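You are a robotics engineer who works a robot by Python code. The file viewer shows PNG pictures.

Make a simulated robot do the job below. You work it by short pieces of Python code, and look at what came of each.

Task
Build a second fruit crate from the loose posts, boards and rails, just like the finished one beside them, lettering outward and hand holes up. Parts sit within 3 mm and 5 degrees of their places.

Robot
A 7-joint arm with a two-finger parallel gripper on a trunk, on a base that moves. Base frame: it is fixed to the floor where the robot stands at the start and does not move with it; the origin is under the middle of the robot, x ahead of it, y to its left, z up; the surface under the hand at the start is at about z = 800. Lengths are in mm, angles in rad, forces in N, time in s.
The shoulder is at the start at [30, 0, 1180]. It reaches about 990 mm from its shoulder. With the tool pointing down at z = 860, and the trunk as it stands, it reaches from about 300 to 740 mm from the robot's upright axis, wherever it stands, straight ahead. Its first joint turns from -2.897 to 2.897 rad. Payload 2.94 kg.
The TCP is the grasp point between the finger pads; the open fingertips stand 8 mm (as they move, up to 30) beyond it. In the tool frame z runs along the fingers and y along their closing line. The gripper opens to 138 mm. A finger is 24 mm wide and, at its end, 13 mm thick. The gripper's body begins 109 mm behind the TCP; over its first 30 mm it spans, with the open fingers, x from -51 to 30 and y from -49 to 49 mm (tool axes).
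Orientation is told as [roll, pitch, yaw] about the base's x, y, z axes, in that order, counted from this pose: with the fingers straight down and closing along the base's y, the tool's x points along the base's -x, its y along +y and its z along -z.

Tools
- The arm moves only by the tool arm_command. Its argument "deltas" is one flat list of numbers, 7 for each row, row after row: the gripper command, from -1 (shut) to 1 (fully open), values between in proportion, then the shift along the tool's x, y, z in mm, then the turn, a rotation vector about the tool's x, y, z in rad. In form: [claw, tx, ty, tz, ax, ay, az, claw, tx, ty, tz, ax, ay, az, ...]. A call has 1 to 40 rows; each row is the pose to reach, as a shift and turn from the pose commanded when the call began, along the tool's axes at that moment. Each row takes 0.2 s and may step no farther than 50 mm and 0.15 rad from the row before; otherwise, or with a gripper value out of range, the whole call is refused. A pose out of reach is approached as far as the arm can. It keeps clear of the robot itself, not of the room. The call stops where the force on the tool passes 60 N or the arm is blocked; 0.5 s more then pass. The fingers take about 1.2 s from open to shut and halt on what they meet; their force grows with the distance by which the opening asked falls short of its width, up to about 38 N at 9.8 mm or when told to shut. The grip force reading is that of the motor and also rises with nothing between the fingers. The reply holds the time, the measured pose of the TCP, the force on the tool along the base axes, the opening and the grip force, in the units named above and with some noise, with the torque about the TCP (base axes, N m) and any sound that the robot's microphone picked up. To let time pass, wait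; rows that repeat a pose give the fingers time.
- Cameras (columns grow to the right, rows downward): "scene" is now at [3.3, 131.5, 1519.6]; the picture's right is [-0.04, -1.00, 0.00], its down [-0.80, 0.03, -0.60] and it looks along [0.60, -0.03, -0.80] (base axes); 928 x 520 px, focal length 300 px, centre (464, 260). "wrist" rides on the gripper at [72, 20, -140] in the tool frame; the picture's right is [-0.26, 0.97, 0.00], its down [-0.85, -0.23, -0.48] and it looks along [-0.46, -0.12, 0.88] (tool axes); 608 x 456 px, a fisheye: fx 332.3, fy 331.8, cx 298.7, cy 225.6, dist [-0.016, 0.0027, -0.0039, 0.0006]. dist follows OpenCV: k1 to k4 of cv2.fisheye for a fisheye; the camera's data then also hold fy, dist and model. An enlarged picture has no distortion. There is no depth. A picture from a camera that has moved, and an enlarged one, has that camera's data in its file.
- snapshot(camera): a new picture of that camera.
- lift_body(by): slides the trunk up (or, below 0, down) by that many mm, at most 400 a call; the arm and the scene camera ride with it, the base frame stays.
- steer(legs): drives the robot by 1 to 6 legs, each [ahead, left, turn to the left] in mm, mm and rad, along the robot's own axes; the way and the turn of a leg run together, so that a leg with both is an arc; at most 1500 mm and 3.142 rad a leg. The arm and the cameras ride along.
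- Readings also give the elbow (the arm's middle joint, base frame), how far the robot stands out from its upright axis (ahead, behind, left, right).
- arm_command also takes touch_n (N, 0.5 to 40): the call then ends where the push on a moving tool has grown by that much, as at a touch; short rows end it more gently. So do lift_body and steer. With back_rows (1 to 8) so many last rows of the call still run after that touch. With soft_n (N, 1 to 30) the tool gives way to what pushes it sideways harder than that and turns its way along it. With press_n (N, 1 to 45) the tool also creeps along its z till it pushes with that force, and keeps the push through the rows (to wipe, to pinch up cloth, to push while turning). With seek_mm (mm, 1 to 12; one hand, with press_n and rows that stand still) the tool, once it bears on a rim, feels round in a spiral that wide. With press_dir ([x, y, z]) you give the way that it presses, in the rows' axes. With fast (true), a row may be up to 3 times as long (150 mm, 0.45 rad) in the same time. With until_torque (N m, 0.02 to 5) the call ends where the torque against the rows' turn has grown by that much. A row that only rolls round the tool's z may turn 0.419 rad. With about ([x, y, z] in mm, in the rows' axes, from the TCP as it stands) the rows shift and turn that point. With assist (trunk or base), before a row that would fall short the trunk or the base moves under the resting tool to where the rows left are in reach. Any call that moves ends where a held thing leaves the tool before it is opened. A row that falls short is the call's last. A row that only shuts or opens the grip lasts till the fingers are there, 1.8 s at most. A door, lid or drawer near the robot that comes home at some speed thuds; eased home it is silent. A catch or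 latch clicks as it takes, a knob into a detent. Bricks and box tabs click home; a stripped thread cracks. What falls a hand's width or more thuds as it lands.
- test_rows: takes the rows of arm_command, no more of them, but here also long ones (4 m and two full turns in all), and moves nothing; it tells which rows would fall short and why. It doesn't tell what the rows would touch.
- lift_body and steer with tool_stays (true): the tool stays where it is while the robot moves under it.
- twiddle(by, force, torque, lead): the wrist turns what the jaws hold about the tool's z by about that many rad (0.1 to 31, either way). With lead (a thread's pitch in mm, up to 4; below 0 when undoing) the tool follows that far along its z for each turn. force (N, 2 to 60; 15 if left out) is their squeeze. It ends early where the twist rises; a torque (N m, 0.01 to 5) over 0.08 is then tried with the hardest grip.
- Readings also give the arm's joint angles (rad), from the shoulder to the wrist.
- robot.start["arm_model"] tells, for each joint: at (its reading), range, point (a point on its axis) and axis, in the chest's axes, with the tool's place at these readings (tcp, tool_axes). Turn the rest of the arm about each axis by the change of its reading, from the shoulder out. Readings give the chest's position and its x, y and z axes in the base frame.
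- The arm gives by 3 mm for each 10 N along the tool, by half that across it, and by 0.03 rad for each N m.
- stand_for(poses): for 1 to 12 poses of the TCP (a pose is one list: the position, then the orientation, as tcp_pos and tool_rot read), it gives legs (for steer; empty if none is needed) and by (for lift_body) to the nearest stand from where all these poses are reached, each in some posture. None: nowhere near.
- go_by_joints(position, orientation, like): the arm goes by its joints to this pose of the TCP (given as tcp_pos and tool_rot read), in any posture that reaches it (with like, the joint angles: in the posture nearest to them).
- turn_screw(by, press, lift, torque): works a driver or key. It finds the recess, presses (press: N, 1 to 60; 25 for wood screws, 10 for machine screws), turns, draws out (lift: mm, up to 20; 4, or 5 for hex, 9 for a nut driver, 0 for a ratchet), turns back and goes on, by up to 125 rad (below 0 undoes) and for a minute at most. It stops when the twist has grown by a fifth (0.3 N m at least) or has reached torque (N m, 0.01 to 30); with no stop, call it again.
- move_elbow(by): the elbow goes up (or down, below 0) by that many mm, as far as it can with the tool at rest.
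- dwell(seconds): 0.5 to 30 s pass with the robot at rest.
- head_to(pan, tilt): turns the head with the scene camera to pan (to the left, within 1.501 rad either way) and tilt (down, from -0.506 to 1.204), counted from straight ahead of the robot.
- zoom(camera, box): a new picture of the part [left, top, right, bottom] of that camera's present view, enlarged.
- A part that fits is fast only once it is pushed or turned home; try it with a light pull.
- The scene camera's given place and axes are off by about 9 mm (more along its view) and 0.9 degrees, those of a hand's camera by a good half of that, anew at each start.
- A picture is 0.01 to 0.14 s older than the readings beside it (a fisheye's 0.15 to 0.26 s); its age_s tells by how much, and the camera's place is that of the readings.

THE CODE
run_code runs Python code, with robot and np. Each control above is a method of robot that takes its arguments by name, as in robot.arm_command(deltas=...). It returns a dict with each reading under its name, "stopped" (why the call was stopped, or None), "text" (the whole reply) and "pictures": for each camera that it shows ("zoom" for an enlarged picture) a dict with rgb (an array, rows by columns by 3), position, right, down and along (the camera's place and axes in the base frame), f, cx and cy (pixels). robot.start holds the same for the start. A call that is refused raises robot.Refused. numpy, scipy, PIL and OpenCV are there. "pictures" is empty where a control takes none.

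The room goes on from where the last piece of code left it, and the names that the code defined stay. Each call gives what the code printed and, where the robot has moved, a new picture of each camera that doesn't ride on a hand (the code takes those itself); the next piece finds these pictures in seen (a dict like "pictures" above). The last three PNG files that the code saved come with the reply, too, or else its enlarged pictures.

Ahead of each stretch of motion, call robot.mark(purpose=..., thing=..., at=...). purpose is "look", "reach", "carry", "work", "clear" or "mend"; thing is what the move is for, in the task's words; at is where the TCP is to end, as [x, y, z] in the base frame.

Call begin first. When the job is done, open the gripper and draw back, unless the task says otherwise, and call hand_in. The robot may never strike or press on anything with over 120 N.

Request:
begin()

```text
The code runs in /workdir/runs/start0.
t: 0.0
tcp_pos: [269.9, 349.2, 1108.4]
tool_rot: [0.001, -0.001, 0.0]
ft_force: [-0.2, -0.3, 0.8]
ft_torque: [0.01, 0.02, -0.03]
width: 138.2
finger_force: 0.2
joint angles: [-0.417, 0.239, 0.634, 1.901, -0.162, 1.054, 1.117]
elbow: [126.3, 62.0, 1521.5]
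trunk travel left (down, up): [-400.0, 54.0]
robot x, y, heading: [-1.8, 4.2, 0.0]
stands out: [321.0, 283.0, 443.0, 283.0]
chest position: [-1.6, -1.0, 1179.8]
chest axes: [[1.0, 0.0, 0.0], [0.0, 1.0, 0.0], [0.0, 0.0, 1.0]]
head pan, tilt: [-0.042, 0.93]
at 0 s; pictures: scene
```

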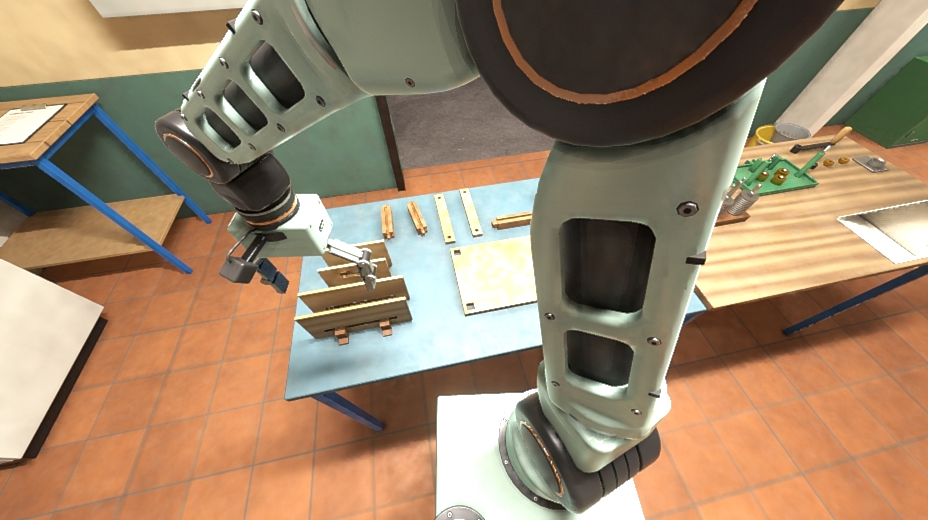

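```python
print(robot.start.keys())
print(robot.start['arm_model'])
print({k:(v if k!='rgb' else v.shape) for k,v in robot.start['pictures']['scene'].items()})
r=robot.zoom(camera='scene',box=[270,160,570,360])
from PIL import Image
Image.fromarray(r['pictures']['zoom']['rgb']).save('z1.png')
r=robot.snapshot(camera='wrist')
print({k:(v if k!='rgb' else v.shape) for k,v in r['pictures']['wrist'].items()})
Image.fromarray(r['pictures']['wrist']['rgb']).save('w1.png')
print(r['text'])
```

```text
dict_keys(['stopped', 'text', 't', 'tcp_pos', 'tool_rot', 'ft_force', 'ft_torque', 'width', 'finger_force', 'joint angles', 'elbow', 'trunk travel left (down, up)', 'robot x, y, heading', 'stands out', 'chest position', 'chest axes', 'head pan, tilt', 'pictures', 'arm_model'])
{'at': [-0.41713, 0.23841, 0.63321, 1.89997, -0.16144, 1.05383, 1.11701], 'range': [[-2.86234, 2.86234], [-1.46608, 2.05949], [-2.56563, 2.56563], [0.03491, 2.56563], [-2.86234, 2.86234], [-2.00713, 2.00713], [-3.00197, 3.00197]], 'point': [[30.0, 0.0, -140.0], [30.0, 0.0, 0.0], [53.3, 10.3, 104.9], [124.0, 63.8, 343.3], [178.9, 163.9, 317.3], [269.6, 349.9, 199.7], [269.6, 349.9, 129.7]], 'axis': [[0.0, 0.0, -1.0], [-0.4052, 0.9142, 0.0], [0.2158, 0.0957, 0.9717], [-0.8523, 0.504, 0.1397], [0.381, 0.7814, -0.4942], [-0.8989, 0.4383, -0.0001], [0.0001, 0.0, -1.0]], 'slides': [False, False, False, False, False, False, False], 'tcp': [269.6, 349.9, -72.3], 'tool_axes': [[-1.0, -0.0001, -0.0001], [-0.0001, 1.0, 0.0], [0.0001, 0.0, -1.0]]}
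{'position': array([   3.3,  131.5, 1519.6]), 'right': array([-0.0424, -0.9991,  0.    ]), 'down': array([-0.8011,  0.034 , -0.5976]), 'along': array([ 0.5971, -0.0254, -0.8018]), 'f': 300.0, 'cx': 464.0, 'cy': 260.0, 'age_s': 0.121, 'rgb': (520, 928, 3)}
{'position': array([ 196.6,  369.4, 1247.2]), 'right': array([0.2627, 0.9649, 0.0018]), 'down': array([ 0.8484, -0.2319,  0.4758]), 'along': array([ 0.4595, -0.1235, -0.8795]), 'f': 332.3, 'cx': 298.7, 'cy': 225.6, 'fy': 331.8, 'dist': array([-0.016 ,  0.0027, -0.0039,  0.0006]), 'model': 'fisheye', 'age_s': 0.184, 'rgb': (456, 608, 3)}
taken
at 0 s; pictures: z1.png, w1.png
```

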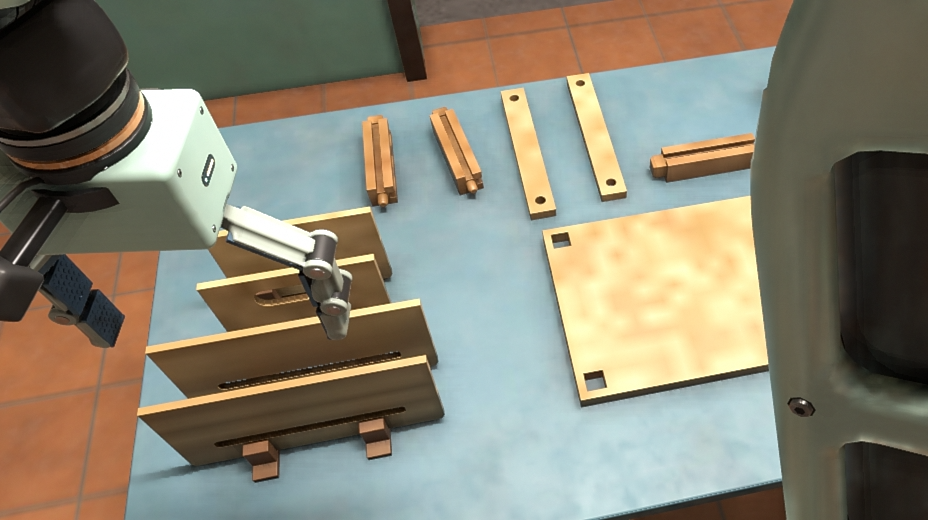

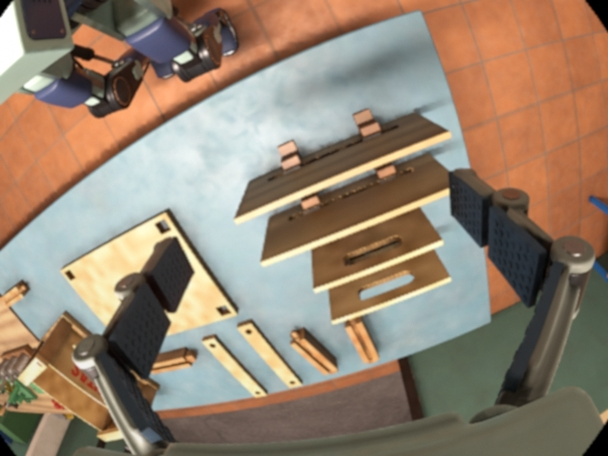

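```python
import cv2
def sv(p,name): Image.fromarray(p['rgb']).save(name)
def zoom(cam,box,name):
    r=robot.zoom(camera=cam,box=box); p=r['pictures']['zoom']; sv(p,name); return p
Z1=zoom('scene',[370,175,520,259],'z1.png')
Z2=zoom('scene',[280,235,440,350],'z2.png')
Z3=zoom('wrist',[0,270,220,450],'z3.png')
print({k:(v if k!='rgb' else v.shape) for k,v in Z3.items()})
print({k:(v if k!='rgb' else v.shape) for k,v in Z1.items()})
```

```text
{'position': array([ 196.6,  369.4, 1247.2]), 'right': array([0.2627, 0.9649, 0.0018]), 'down': array([ 0.8484, -0.2319,  0.4758]), 'along': array([ 0.4595, -0.1235, -0.8795]), 'f': 302.9, 'cx': 649.4, 'cy': -41.7, 'age_s': 0.184, 'rgb': (608, 608, 3)}
{'position': array([   3.3,  131.5, 1519.6]), 'right': array([-0.0424, -0.9991,  0.    ]), 'down': array([-0.8011,  0.034 , -0.5976]), 'along': array([ 0.5971, -0.0254, -0.8018]), 'f': 1856.1, 'cx': 581.5, 'cy': 526.0, 'age_s': 0.121, 'rgb': (520, 928, 3)}
at 0 s; pictures: z1.png, z2.png, z3.png
```

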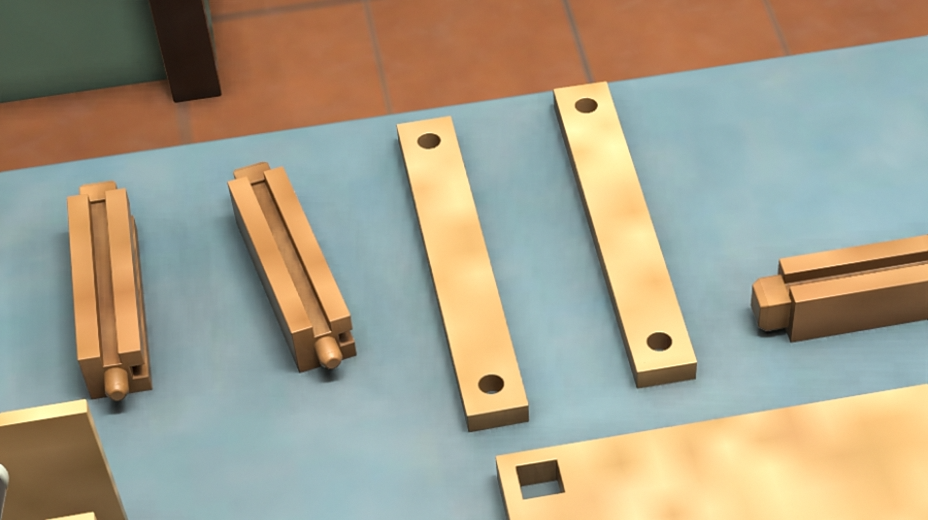

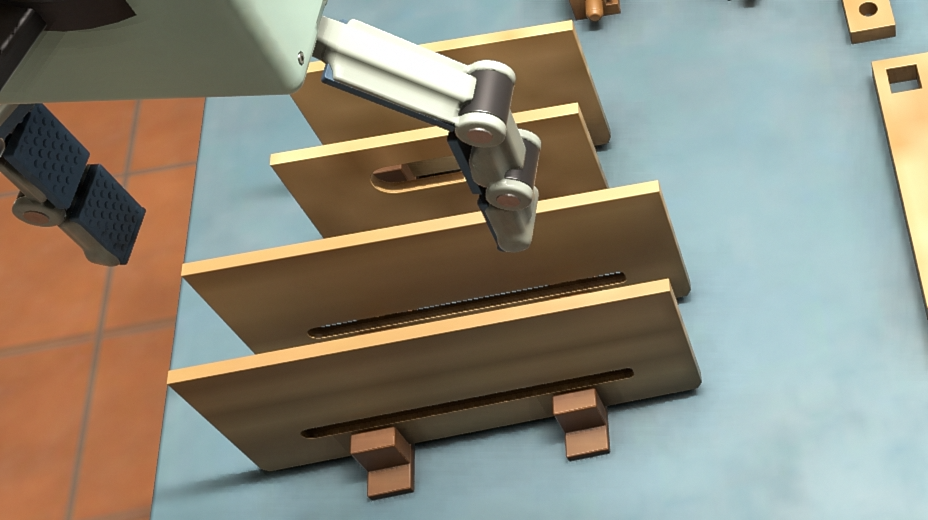

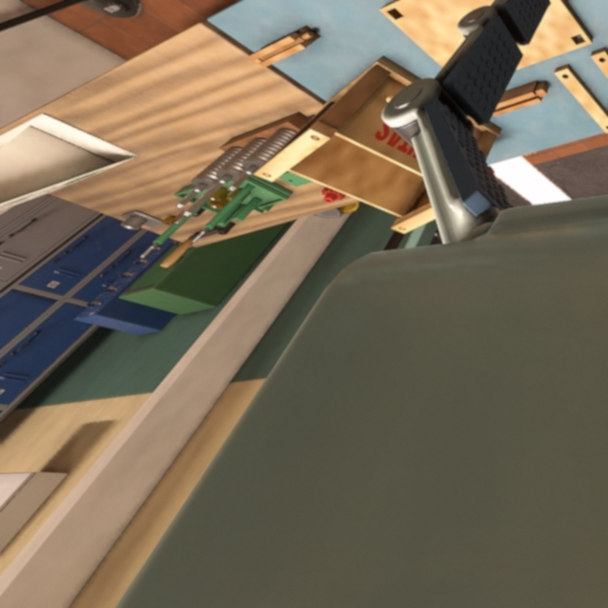

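```python
from scipy.spatial.transform import Rotation as Rot
from scipy.optimize import least_squares
np.set_printoptions(precision=2,suppress=True,linewidth=160)
def camR(p):
    R=np.array([p['right'],p['down'],p['along']],float).T
    u,s,vt=np.linalg.svd(R); return u@vt
def ray(p,uv):
    u,v=uv
    if p.get('model')=='fisheye':
        K=np.array([[p['f'],0,p['cx']],[0,p['fy'],p['cy']],[0,0,1]])
        x=cv2.fisheye.undistortPoints(np.array([[[u,v]]],float),K,np.array(p['dist']))[0,0]
        d=np.array([x[0],x[1],1])
    else: d=np.array([(u-p['cx'])/p['f'],(v-p['cy'])/p['f'],1])
    d=camR(p)@d; return d/np.linalg.norm(d)
def onz(p,uv,z):
    d=ray(p,uv); o=np.array(p['position'],float); return o+d*(z-o[2])/d[2]
def proj(p,X):
    X=np.atleast_2d(np.array(X,float)); c=(X-p['position'])@camR(p)
    if p.get('model')=='fisheye':
        r=np.hypot(c[:,0],c[:,1]); th=np.arctan2(r,c[:,2]); k=p['dist']
        td=th*(1+k[0]*th**2+k[1]*th**4+k[2]*th**6+k[3]*th**8)
        return np.c_[p['cx']+p['f']*td*c[:,0]/r,p['cy']+p['fy']*td*c[:,1]/r]
    return np.c_[p['cx']+p['f']*c[:,0]/c[:,2],p['cy']+p['f']*c[:,1]/c[:,2]]
S0=robot.start['pictures']['scene']; W0=r['pictures']['wrist']
for n,uv,z in [('table nl',(285,398),800),('table fl',(325,208),800),('table r',(705,305),800),('table far',(535,177),800),('base nl',(464,315),800),('base fl',(451,243),812)]:
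    print(n,onz(S0,uv,z))
for n,uv,z in [('p1 pin',(117,390),812),('p1 ten',(98,185),820),('p2 pin',(331,358),812),('p2 ten',(252,166),820),('r1 h',(428,141),812),('r1 h',(491,384),812),('r2 h',(586,105),812),('r2',(659,341),812),('p3',(757,305),812),('hole',(540,478),812)]:
    print(n,onz(Z1,uv,z))
for n,uv,z in [('b1 bl',(262,471),803),('b1 br',(701,388),803),('b1 tl',(168,380),900),('b1 tr',(670,288),900),('b2 tl',(182,272),900),('b2 tr',(660,189),900),('b3 tl',(271,162),900),('b3 tr',(579,109),900),('b4 tr',(573,27),900)]:
    print(n,onz(Z2,uv,z))
AM=robot.start['arm_model']
def fk(q,chest=(0,0,1180),Rc=np.eye(3),full=False):
    R=np.eye(3);t=np.zeros(3);pts=[]
    for i in range(7):
        a=np.array(AM['axis'][i]);a=a/np.linalg.norm(a);p=np.array(AM['point'][i])
        pts.append(Rc@(R@p+t)+chest)
        Ri=Rot.from_rotvec(a*(q[i]-AM['at'][i])).as_matrix()
        t=R@(p-Ri@p)+t; R=R@Ri
    P=Rc@(R@np.array(AM['tcp'])+t)+chest; RR=Rc@R@np.array(AM['tool_axes']).T
    return (P,RR,np.array(pts)) if full else (P,RR)
print(fk(np.zeros(7),full=True))
```

```text
table nl [172.98 523.41 800.  ]
table fl [782.01 576.37 800.  ]
table r [ 360.78 -532.78  800.  ]
table far [ 917.61 -175.16  800.  ]
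base nl [358.78 116.39 800.  ]
base fl [596.98 146.24 812.  ]
p1 pin [625.36 338.9  812.  ]
p1 ten [766.88 362.65 820.  ]
p2 pin [642.38 232.19 812.  ]
p2 ten [778.46 279.81 820.  ]
r1 h [803.7  183.91 812.  ]
r1 h [621.38 150.91 812.  ]
r2 h [830.3   93.79 812.  ]
r2 [646.94  64.31 812.  ]
p3 [670.03  11.52 812.  ]
hole [560.08 127.98 812.  ]
b1 bl [307.03 489.04 803.  ]
b1 br [346.46 250.56 803.  ]
b1 tl [315.56 499.24 900.  ]
b1 tr [357.2  253.93 900.  ]
b2 tl [377.61 510.05 900.  ]
b2 tr [419.27 263.95 900.  ]
b3 tl [446.43 480.93 900.  ]
b3 tr [476.14 314.43 900.  ]
b4 tr [537.93 325.   900.  ]
(array([  29.91,    0.02, 2161.99]), array([[ 1.,  0., -0.],
       [-0.,  1.,  0.],
       [ 0., -0.,  1.]]), array([[  30.  ,    0.  , 1040.  ],
       [  30.  ,    0.  , 1180.  ],
       [  29.98,   -0.02, 1287.95],
       [  64.19,   -0.01, 1539.99],
       [  29.98,    0.01, 1651.97],
       [  29.92,    0.02, 1889.99],
       [  29.91,    0.02, 1959.99]]))
at 0 s; pictures: none, as the robot has not moved
```

```python
Z=zoom('wrist',[0,290,150,450],'z1.png')
Z=zoom('wrist',[230,100,460,330],'z2.png')
Z=zoom('wrist',[0,0,260,200],'z3.png')
```

```text
at 0 s; pictures: z1.png, z2.png, z3.png
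```

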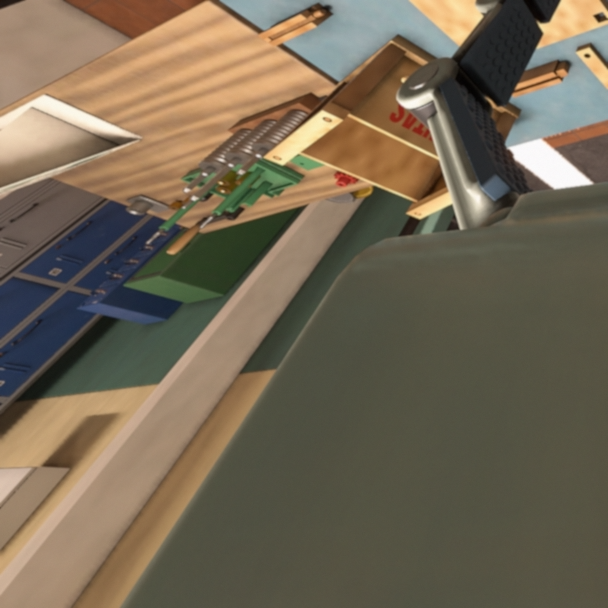

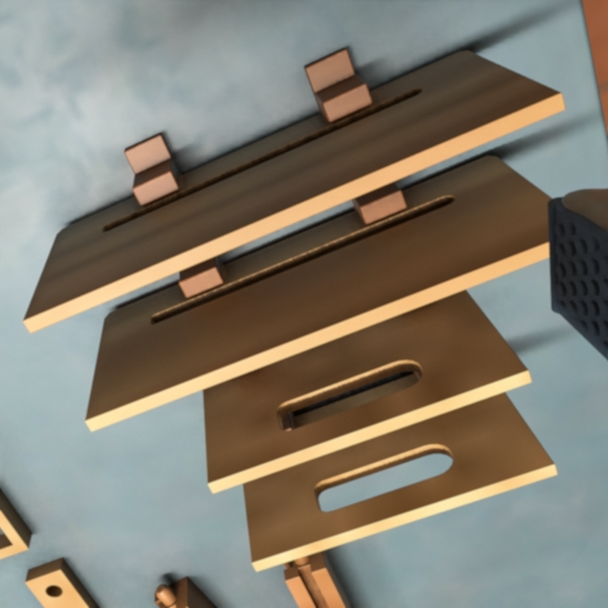

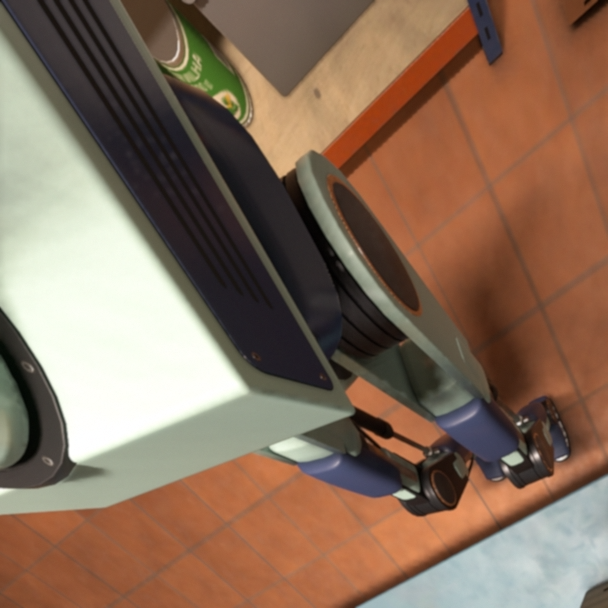

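```python
im=cv2.resize(W0['rgb'][190:456,0:320],None,fx=3.5,fy=3.5,interpolation=cv2.INTER_CUBIC)
Image.fromarray(im).save('z1.png')
for n,uv,z in [('base nl',(168,210),812),('base nr',(62,270),812),('base fl',(238,314),812),('p3 ten',(195,357),815),('p3 mid',(155,366),815),('p4 end',(25,286),815),('p4 other',(0,305),815),('crate',(67,313),805),('crate rail',(22,382),940),('crate rail',(100,437),940),('crate fl',(159,386),805),('p1 pin',(350,322),812),('p1 ten',(373,362),812),('p2 pin',(295,333),812),('p2 ten',(335,372),812)]:
    print(n,onz(W0,uv,z))
```

```text
base nl [344.83 122.07 812.  ]
base nr [ 396.46 -179.48  812.  ]
base fl [571.36 153.86 812.  ]
p3 ten [671.1  12.6 815. ]
p3 mid [ 691.13 -108.37  815.  ]
p4 end [ 408.98 -343.91  815.  ]
p4 other [ 445.37 -535.64  815.  ]
crate [ 508.23 -268.63  805.  ]
crate rail [ 617.1 -498.6  940. ]
crate rail [ 865.65 -394.44  940.  ]
crate fl [ 784.36 -160.34  805.  ]
p1 pin [645.06 346.52 812.  ]
p1 ten [784.74 374.02 812.  ]
p2 pin [645.1  240.84 812.  ]
p2 ten [792.93 289.29 812.  ]
at 0 s; pictures: z1.png
```

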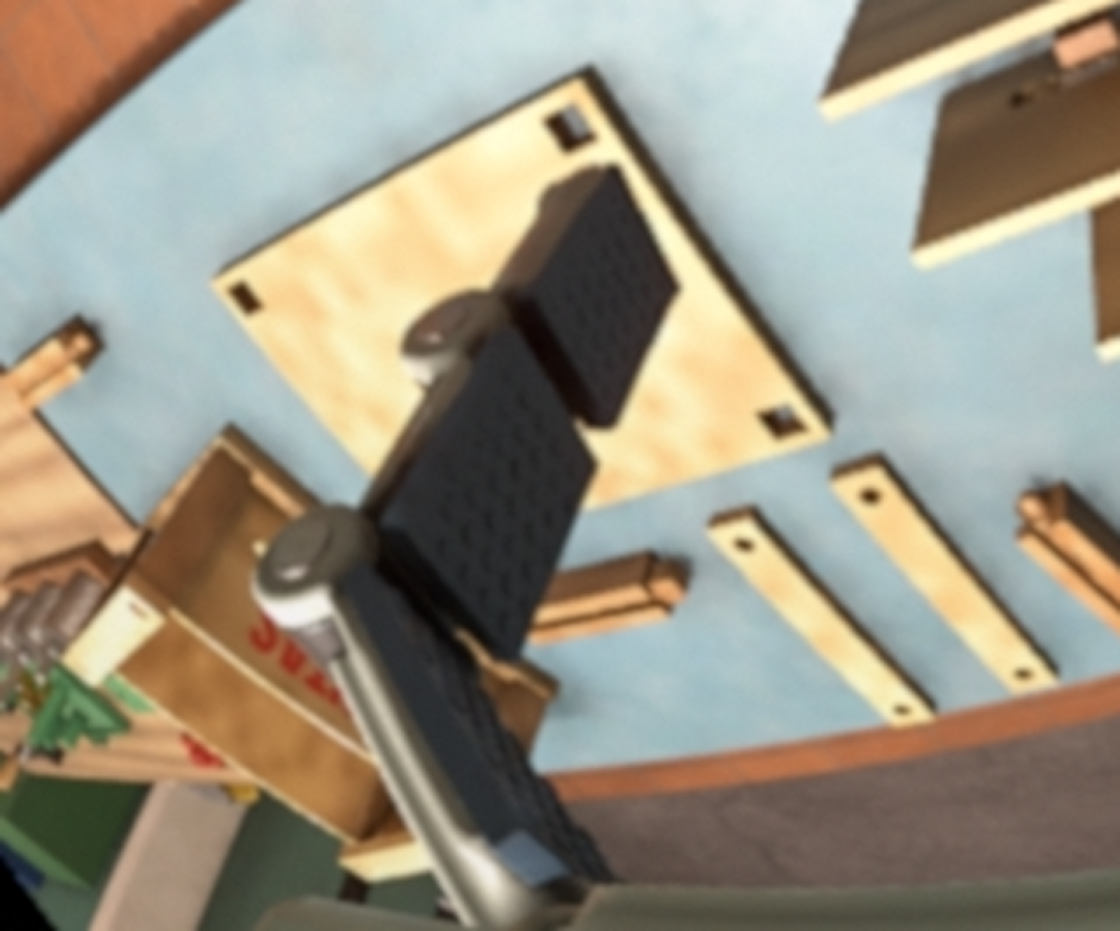

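```python
import pickle
R0=np.diag([-1.,1,-1])
def rpy2R(rpy): return Rot.from_euler('xyz',rpy).as_matrix()@R0
def R2rpy(R): return Rot.from_matrix(R@R0).as_euler('xyz')
def rv(v): return Rot.from_rotvec(np.array(v,float)).as_matrix()
def Rz(a): return rv([0,0,a])
def logR(R): return Rot.from_matrix(R).as_rotvec()
def unit(v): v=np.array(v,float); return v/np.linalg.norm(v)
ST={'p':np.array(robot.start['tcp_pos'],float),'R':rpy2R([0,0,0]),'claw':1.0,'last':robot.start}
LOG=[]; PICS={}
def meas(r=None):
    r=r or ST['last']; return np.array(r['tcp_pos'],float),rpy2R(r['tool_rot'])
def brief(r):
    print('t',r['t'],'p',np.array(r['tcp_pos']),'rot',list(r['tool_rot']),'F',list(r['ft_force']),'T',list(r['ft_torque']),'w',r['width'],'ff',r['finger_force'],'q',list(r['joint angles']),'elb',list(r['elbow']),'stopped',r['stopped'])
def claw_for(w): return w/138*2-1
def path(wps,vmax=42,wmax=0.125,blend=0.0,start=None,ease=True):
    """wps: list of (p,R,claw). smooth path through them, rows within the limits"""
    p0,Rr0,c0=start or (ST['p'],ST['R'],ST['claw'])
    K=[(np.array(p0,float),Rr0,c0)]+[(np.array(p,float),R,(None if c is None else c)) for p,R,c in wps]
    for i in range(1,len(K)):
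        if K[i][2] is None: K[i]=(K[i][0],K[i][1],K[i-1][2])
    P=[];Q=[];C=[];h=0.02
    for a,b in zip(K[:-1],K[1:]):
        w=logR(a[1].T@b[1]); L=max(np.linalg.norm(b[0]-a[0])/vmax,np.linalg.norm(w)/wmax,0.05)
        n=int(np.ceil(L/h))
        for s in np.arange(n)/n:
            P.append(a[0]+(b[0]-a[0])*s);Q.append(Rot.from_matrix(a[1]@rv(w*s)).as_quat());C.append(a[2]+(b[2]-a[2])*s)
    P.append(K[-1][0]);Q.append(Rot.from_matrix(K[-1][1]).as_quat());C.append(K[-1][2])
    P=np.array(P);Q=np.array(Q);C=np.array(C)
    for i in range(1,len(Q)):
        if Q[i]@Q[i-1]<0: Q[i]=-Q[i]
    if blend>0 and len(K)>2:
        m=int(blend/h); ker=np.hanning(2*m+1); ker/=ker.sum()
        def sm(A):
            m2=min(m,len(A)-1)
            B=np.pad(A,((m,m),(0,0)),mode='reflect',reflect_type='odd')
            return np.array([np.convolve(B[:,j],ker,'valid') for j in range(A.shape[1])]).T
        P=sm(P);Q=sm(Q)
    L=(len(P)-1)*h
    if ease:
        ra=min(2.0,L); n=max(1,int(np.ceil(L+ra))); t=np.linspace(0,1,2001); f=ra/(L+ra)
        v=np.minimum(1,np.minimum(t,1-t)/f); s=np.r_[0,np.cumsum((v[1:]+v[:-1])/2)]; s/=s[-1]
        ss=np.interp(np.arange(1,n+1)/n,t,s)
    else:
        n=max(1,int(np.ceil(L))); ss=np.arange(1,n+1)/n
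    out=[]
    for s in ss:
        x=s*(len(P)-1); i=min(int(x),len(P)-2); f=x-i
        out.append((P[i]*(1-f)+P[i+1]*f,Rot.from_quat(Q[i]*(1-f)+Q[i+1]*f).as_matrix(),float(np.clip(C[i]*(1-f)+C[i+1]*f,-1,1))))
    return out
def deltas(rows):
    d=[]
    for p,R,c in rows: d+=[float(c)]+[float(x) for x in ST['R'].T@(p-ST['p'])]+[float(x) for x in logR(ST['R'].T@R)]
    return d
def run(rows,verbose=False,**kw):
    r=robot.arm_command(deltas=deltas(rows),**kw); ST['last']=r; LOG.append(r)
    if r['stopped'] is None and not any(k in kw for k in('press_n','soft_n','seek_mm')):
        ST['p'],ST['R'],ST['claw']=rows[-1]
    else:
        ST['p'],ST['R']=meas(r); ST['claw']=rows[-1][2]
    if verbose or r['stopped']: print(r['text'])
    else: brief(r)
    print('  err',meas(r)[0]-rows[-1][0],logR(meas(r)[1]@rows[-1][1].T)*1000,'mrad')
    return r
def test(rows):
    r=robot.test_rows(deltas=deltas(rows)); print(r['text']); return r
def snap(cam,name):
    r=robot.snapshot(camera=cam); p=r['pictures'][cam]; p['state']=ST['last']; PICS[name]=p; sv(p,name+'.png'); return p
def zoom(cam,box,name):
    r=robot.zoom(camera=cam,box=[int(round(b)) for b in box]); p=r['pictures']['zoom']; p['state']=ST['last']; p['cam']=cam; PICS[name]=p; sv(p,name+'.png'); return p
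# more still pictures of the present pose, kept for later calibration
snap('wrist','w0'); snap('scene','s0')
zoom('scene',[370,175,520,259],'s0_a'); zoom('scene',[280,235,440,350],'s0_b'); zoom('scene',[430,230,560,325],'s0_c'); zoom('scene',[210,185,390,305],'s0_g')
zoom('wrist',[230,100,460,330],'w0_a'); zoom('wrist',[140,200,390,400],'w0_b')
rows=path([((520,20,1090),rpy2R([0,0,-0.75]),1)])
print(len(rows)); test(rows)
```

```text
12
every row is in reach
at 0 s; pictures: scene, s0_g.png, w0_a.png, w0_b.png
```

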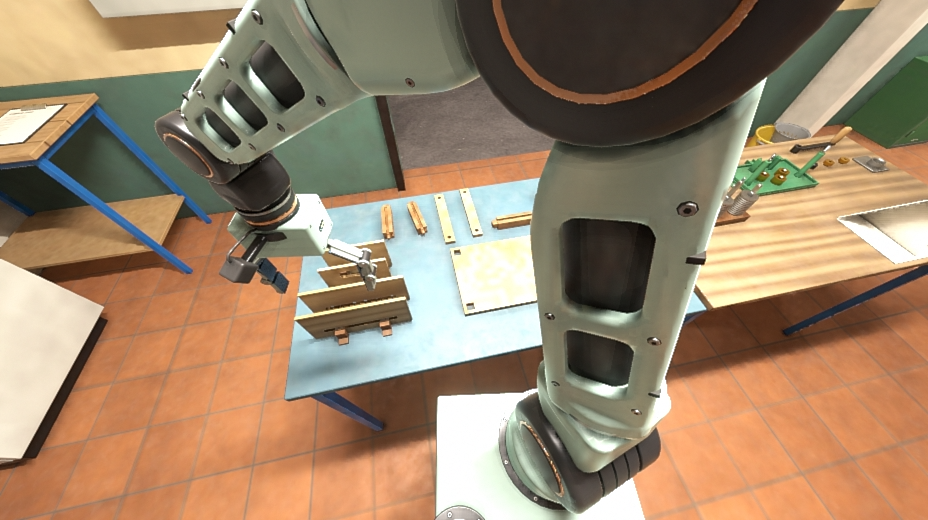

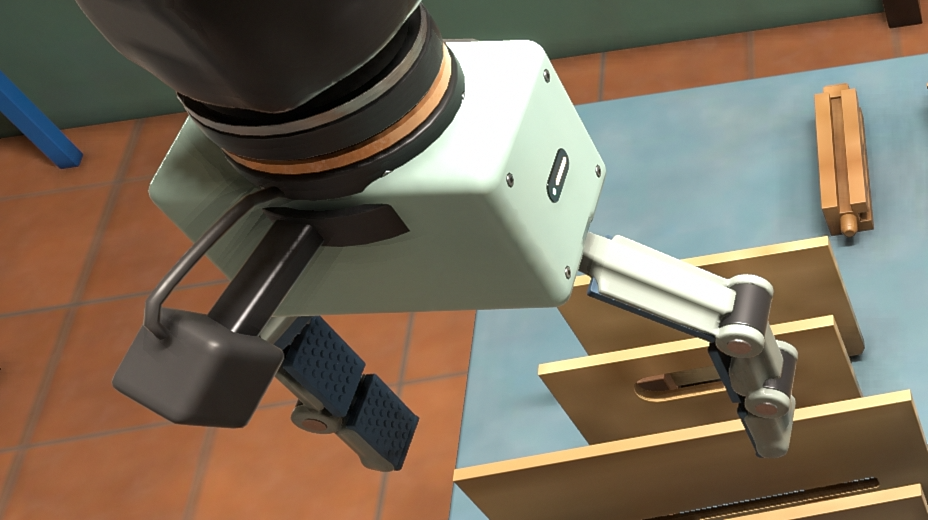

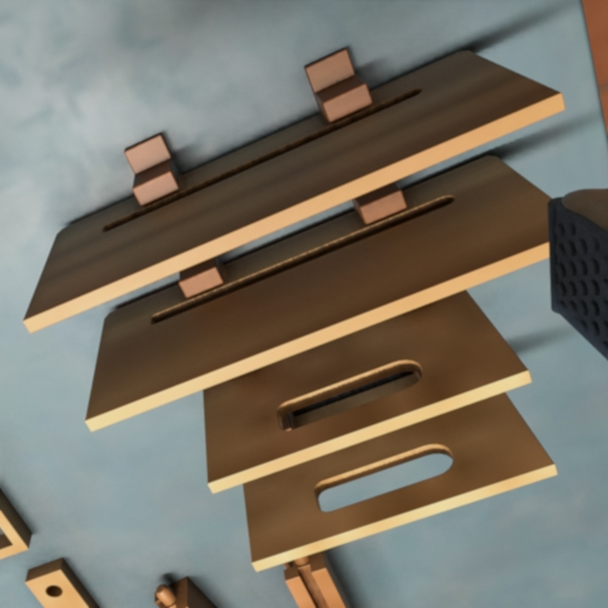

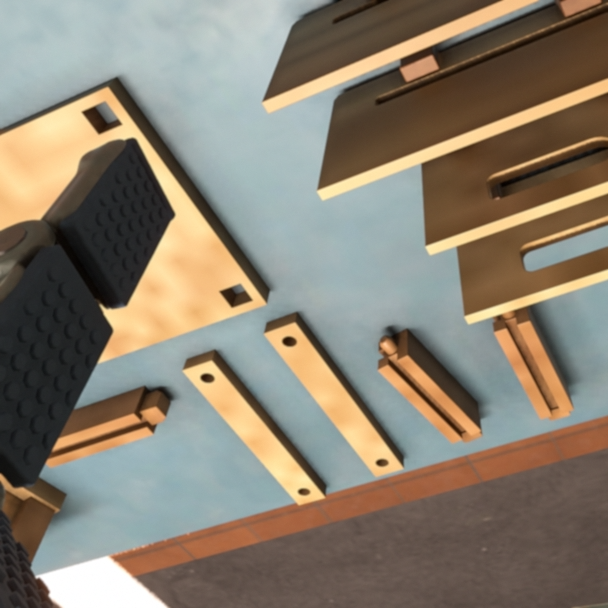

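```python
robot.mark(purpose='reach',thing='post',at=[520,20,1090])
r=run(rows,verbose=True)
snap('wrist','w1');
```

```text
t: 2.9
tcp_pos: [520.1, 21.1, 1089.9]
tool_rot: [-0.004, 0.001, -0.752]
ft_force: [-0.2, -0.6, 0.8]
ft_torque: [0.02, 0.02, -0.04]
width: 138.2
finger_force: 0.0
joint angles: [0.11, 0.394, 0.194, 1.682, -0.086, 1.077, 0.86]
elbow: [197.4, -13.0, 1499.9]
joints allow a turn about the tool's z of: [2.269, -4.538]
trunk travel left (down, up): [-400.0, 54.0]
robot x, y, heading: [-1.8, 4.2, 0.0]
stands out: [588.0, 283.0, 283.0, 283.0]
chest position: [-1.8, -1.1, 1179.8]
chest axes: [[1.0, 0.0, 0.0002], [0.0, 1.0, 0.0001], [-0.0002, -0.0001, 1.0]]
head pan, tilt: [-0.042, 0.93]
  err [ 0.1  1.1 -0.1] [-2.24  3.46 -2.  ] mrad
at 3 s; pictures: scene, w1.png
```

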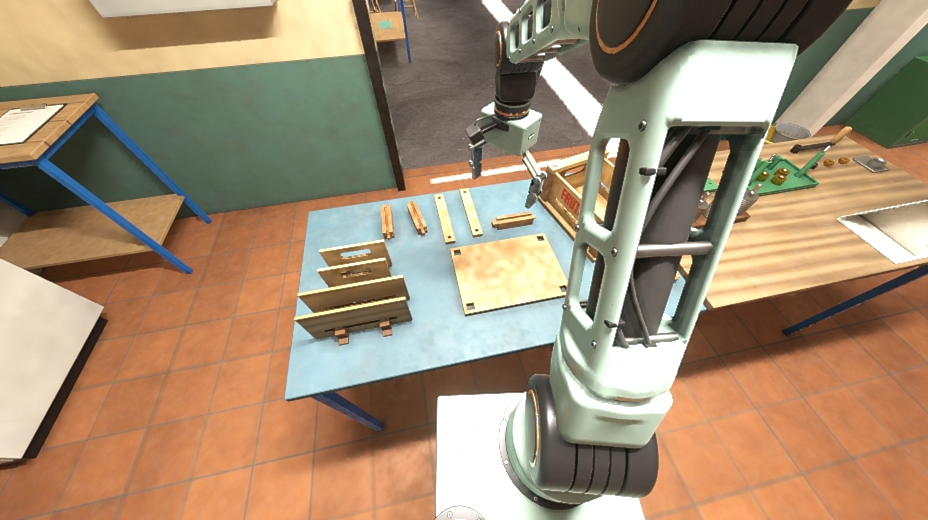

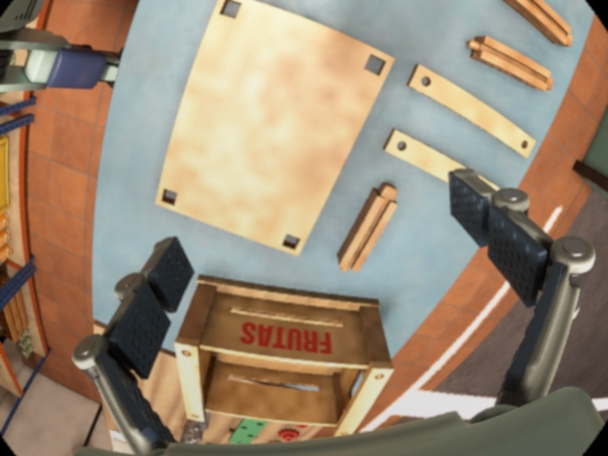

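```python
PICS['s1']=seen['scene']; PICS['s1']['state']=ST['last']
zoom('wrist',[165,260,400,456],'w1_crate')
zoom('scene',[520,140,640,270],'s1_crate')
zoom('scene',[440,200,580,320],'s1_base');
```

```text
at 3 s; pictures: w1_crate.png, s1_crate.png, s1_base.png
```

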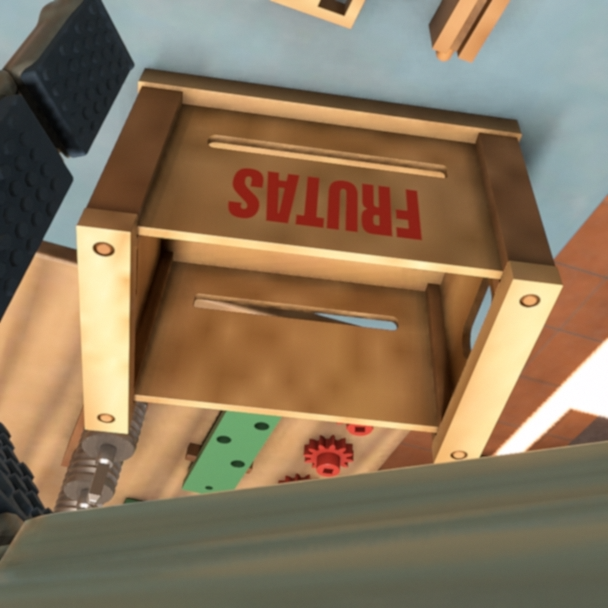

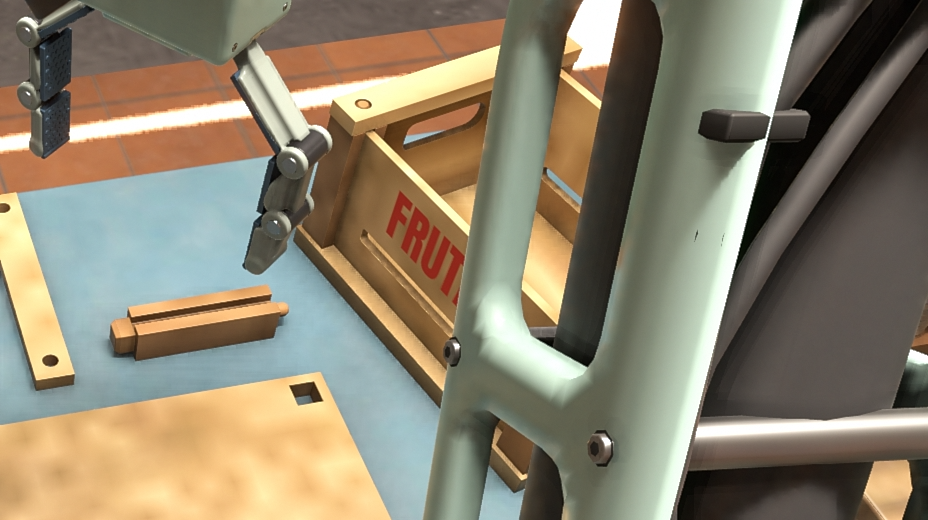

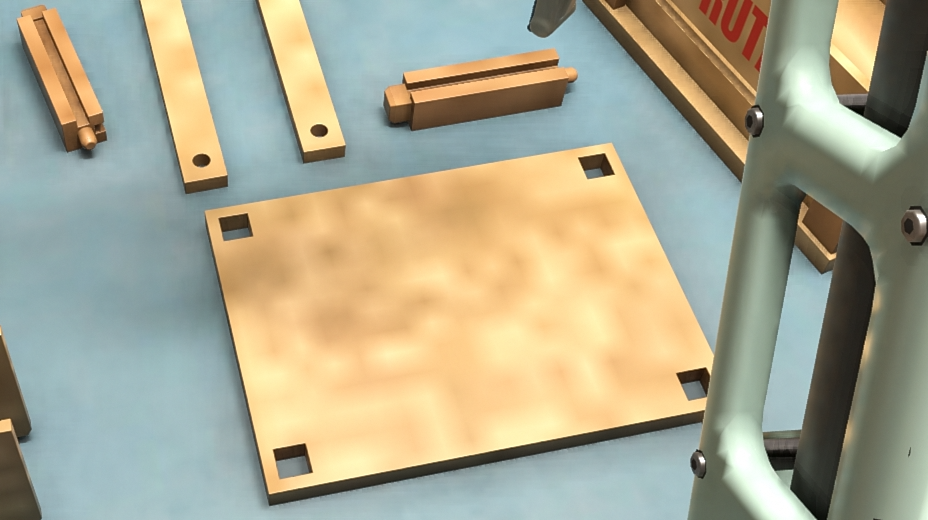

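```python
zoom('wrist',[70,230,210,400],'w1_p4')
zoom('wrist',[320,170,420,285],'w1_p3')
zoom('wrist',[140,0,420,270],'w1_base');
```

```text
at 3 s; pictures: w1_p4.png, w1_p3.png, w1_base.png
```

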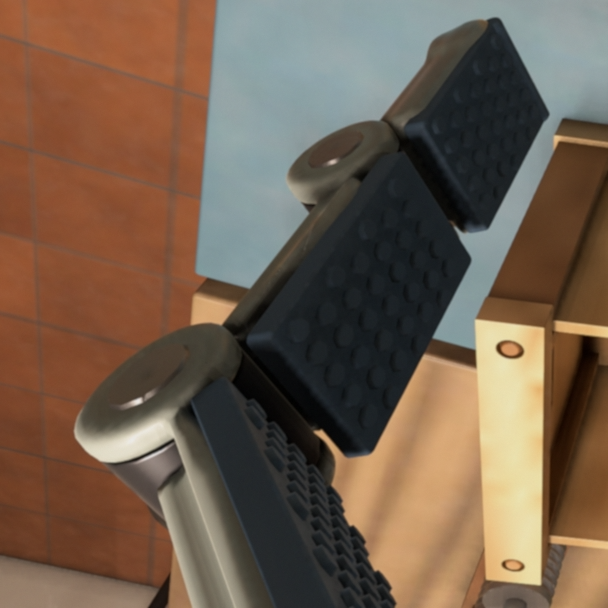

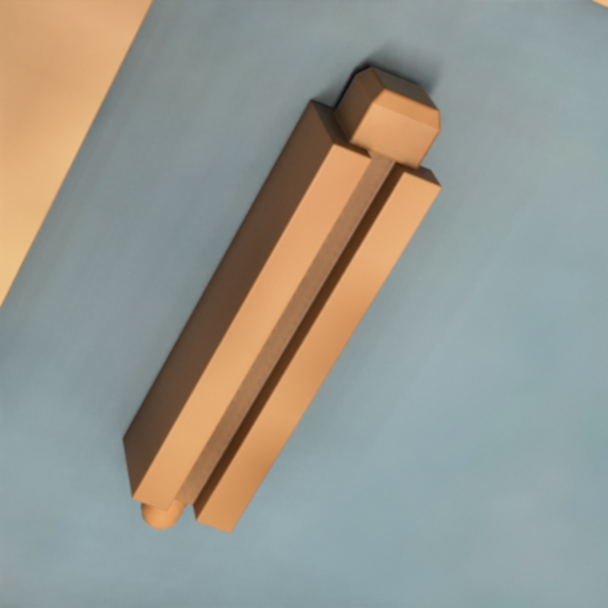

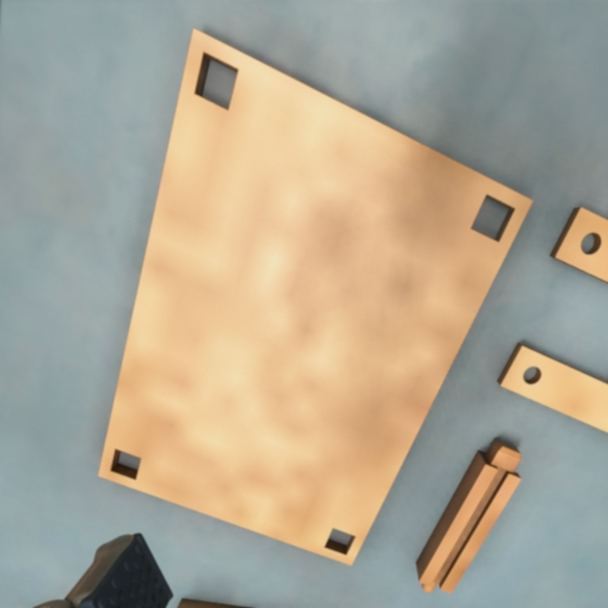

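```python
zoom('scene',[370,175,520,259],'s1_a'); zoom('scene',[285,230,425,350],'s1_b'); zoom('wrist',[380,0,600,200],'w1_a')
for k in ['w0','w1']:
    p=PICS[k]; P,R=meas(p['state']); print(k,R.T@(p['position']-P), R.T@camR(p))
print(PICS['s0']['position'],PICS['s1']['position'],PICS['s0']['along'],PICS['s1']['along'])
for k in PICS: print(k,PICS[k]['f'],PICS[k]['cx'],PICS[k]['cy'],PICS[k]['position'],PICS[k]['along']*1000)
```

```text
w0 [  73.16   20.34 -138.85] [[-0.26 -0.85 -0.46]
 [ 0.96 -0.23 -0.12]
 [-0.   -0.48  0.88]]
w1 [  71.67   20.44 -139.11] [[-0.26 -0.85 -0.46]
 [ 0.97 -0.23 -0.12]
 [-0.   -0.47  0.88]]
[   3.3  131.5 1519.6] [   3.1  131.4 1519.7] [ 0.6  -0.03 -0.8 ] [ 0.6  -0.03 -0.8 ]
w0 332.3 298.7 225.6 [ 196.6  369.4 1247.2] [ 459.5 -123.5 -879.5]
s0 300.0 464.0 260.0 [   3.3  131.5 1519.6] [ 597.1  -25.4 -801.8]
s0_a 1856.1 581.5 526.0 [   3.3  131.5 1519.6] [ 597.1  -25.4 -801.8]
s0_b 1356.6 934.3 113.0 [   3.3  131.5 1519.6] [ 597.1  -25.4 -801.8]
s0_c 1642.2 294.3 164.2 [   3.3  131.5 1519.6] [ 597.1  -25.4 -801.8]
s0_g 1300.1 1174.7 325.0 [   3.3  131.5 1519.6] [ 597.1  -25.4 -801.8]
w0_a 764.1 173.6 334.7 [ 196.6  369.4 1247.2] [ 459.5 -123.5 -879.5]
w0_b 676.0 395.2 114.6 [ 196.6  369.4 1247.2] [ 459.5 -123.5 -879.5]
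w1 332.3 298.7 225.6 [ 482.2   85.3 1229. ] [ 247.9 -405.2 -879.9]
s1 300.0 464.0 260.0 [   3.1  131.4 1519.7] [ 597.2  -25.3 -801.7]
w1_crate 665.4 350.9 -33.8 [ 482.2   85.3 1229. ] [ 247.9 -405.2 -879.9]
s1_crate 1200.1 0.0 480.0 [   3.1  131.4 1519.7] [ 597.2  -25.3 -801.7]
s1_base 1300.1 264.7 260.0 [   3.1  131.4 1519.7] [ 597.2  -25.3 -801.7]
w1_p4 849.5 825.7 -11.6 [ 482.2   85.3 1229. ] [ 247.9 -405.2 -879.9]
w1_p3 1651.5 -69.5 293.5 [ 482.2   85.3 1229. ] [ 247.9 -405.2 -879.9]
w1_base 548.5 351.7 514.1 [ 482.2   85.3 1229. ] [ 247.9 -405.2 -879.9]
s1_a 1856.1 581.5 526.0 [   3.1  131.4 1519.7] [ 597.2  -25.3 -801.7]
s1_b 1300.1 936.3 130.0 [   3.1  131.4 1519.7] [ 597.2  -25.3 -801.7]
w1_a 294.4 -23.5 631.1 [ 482.2   85.3 1229. ] [ 247.9 -405.2 -879.9]
at 3 s; pictures: s1_a.png, s1_b.png, w1_a.png
```

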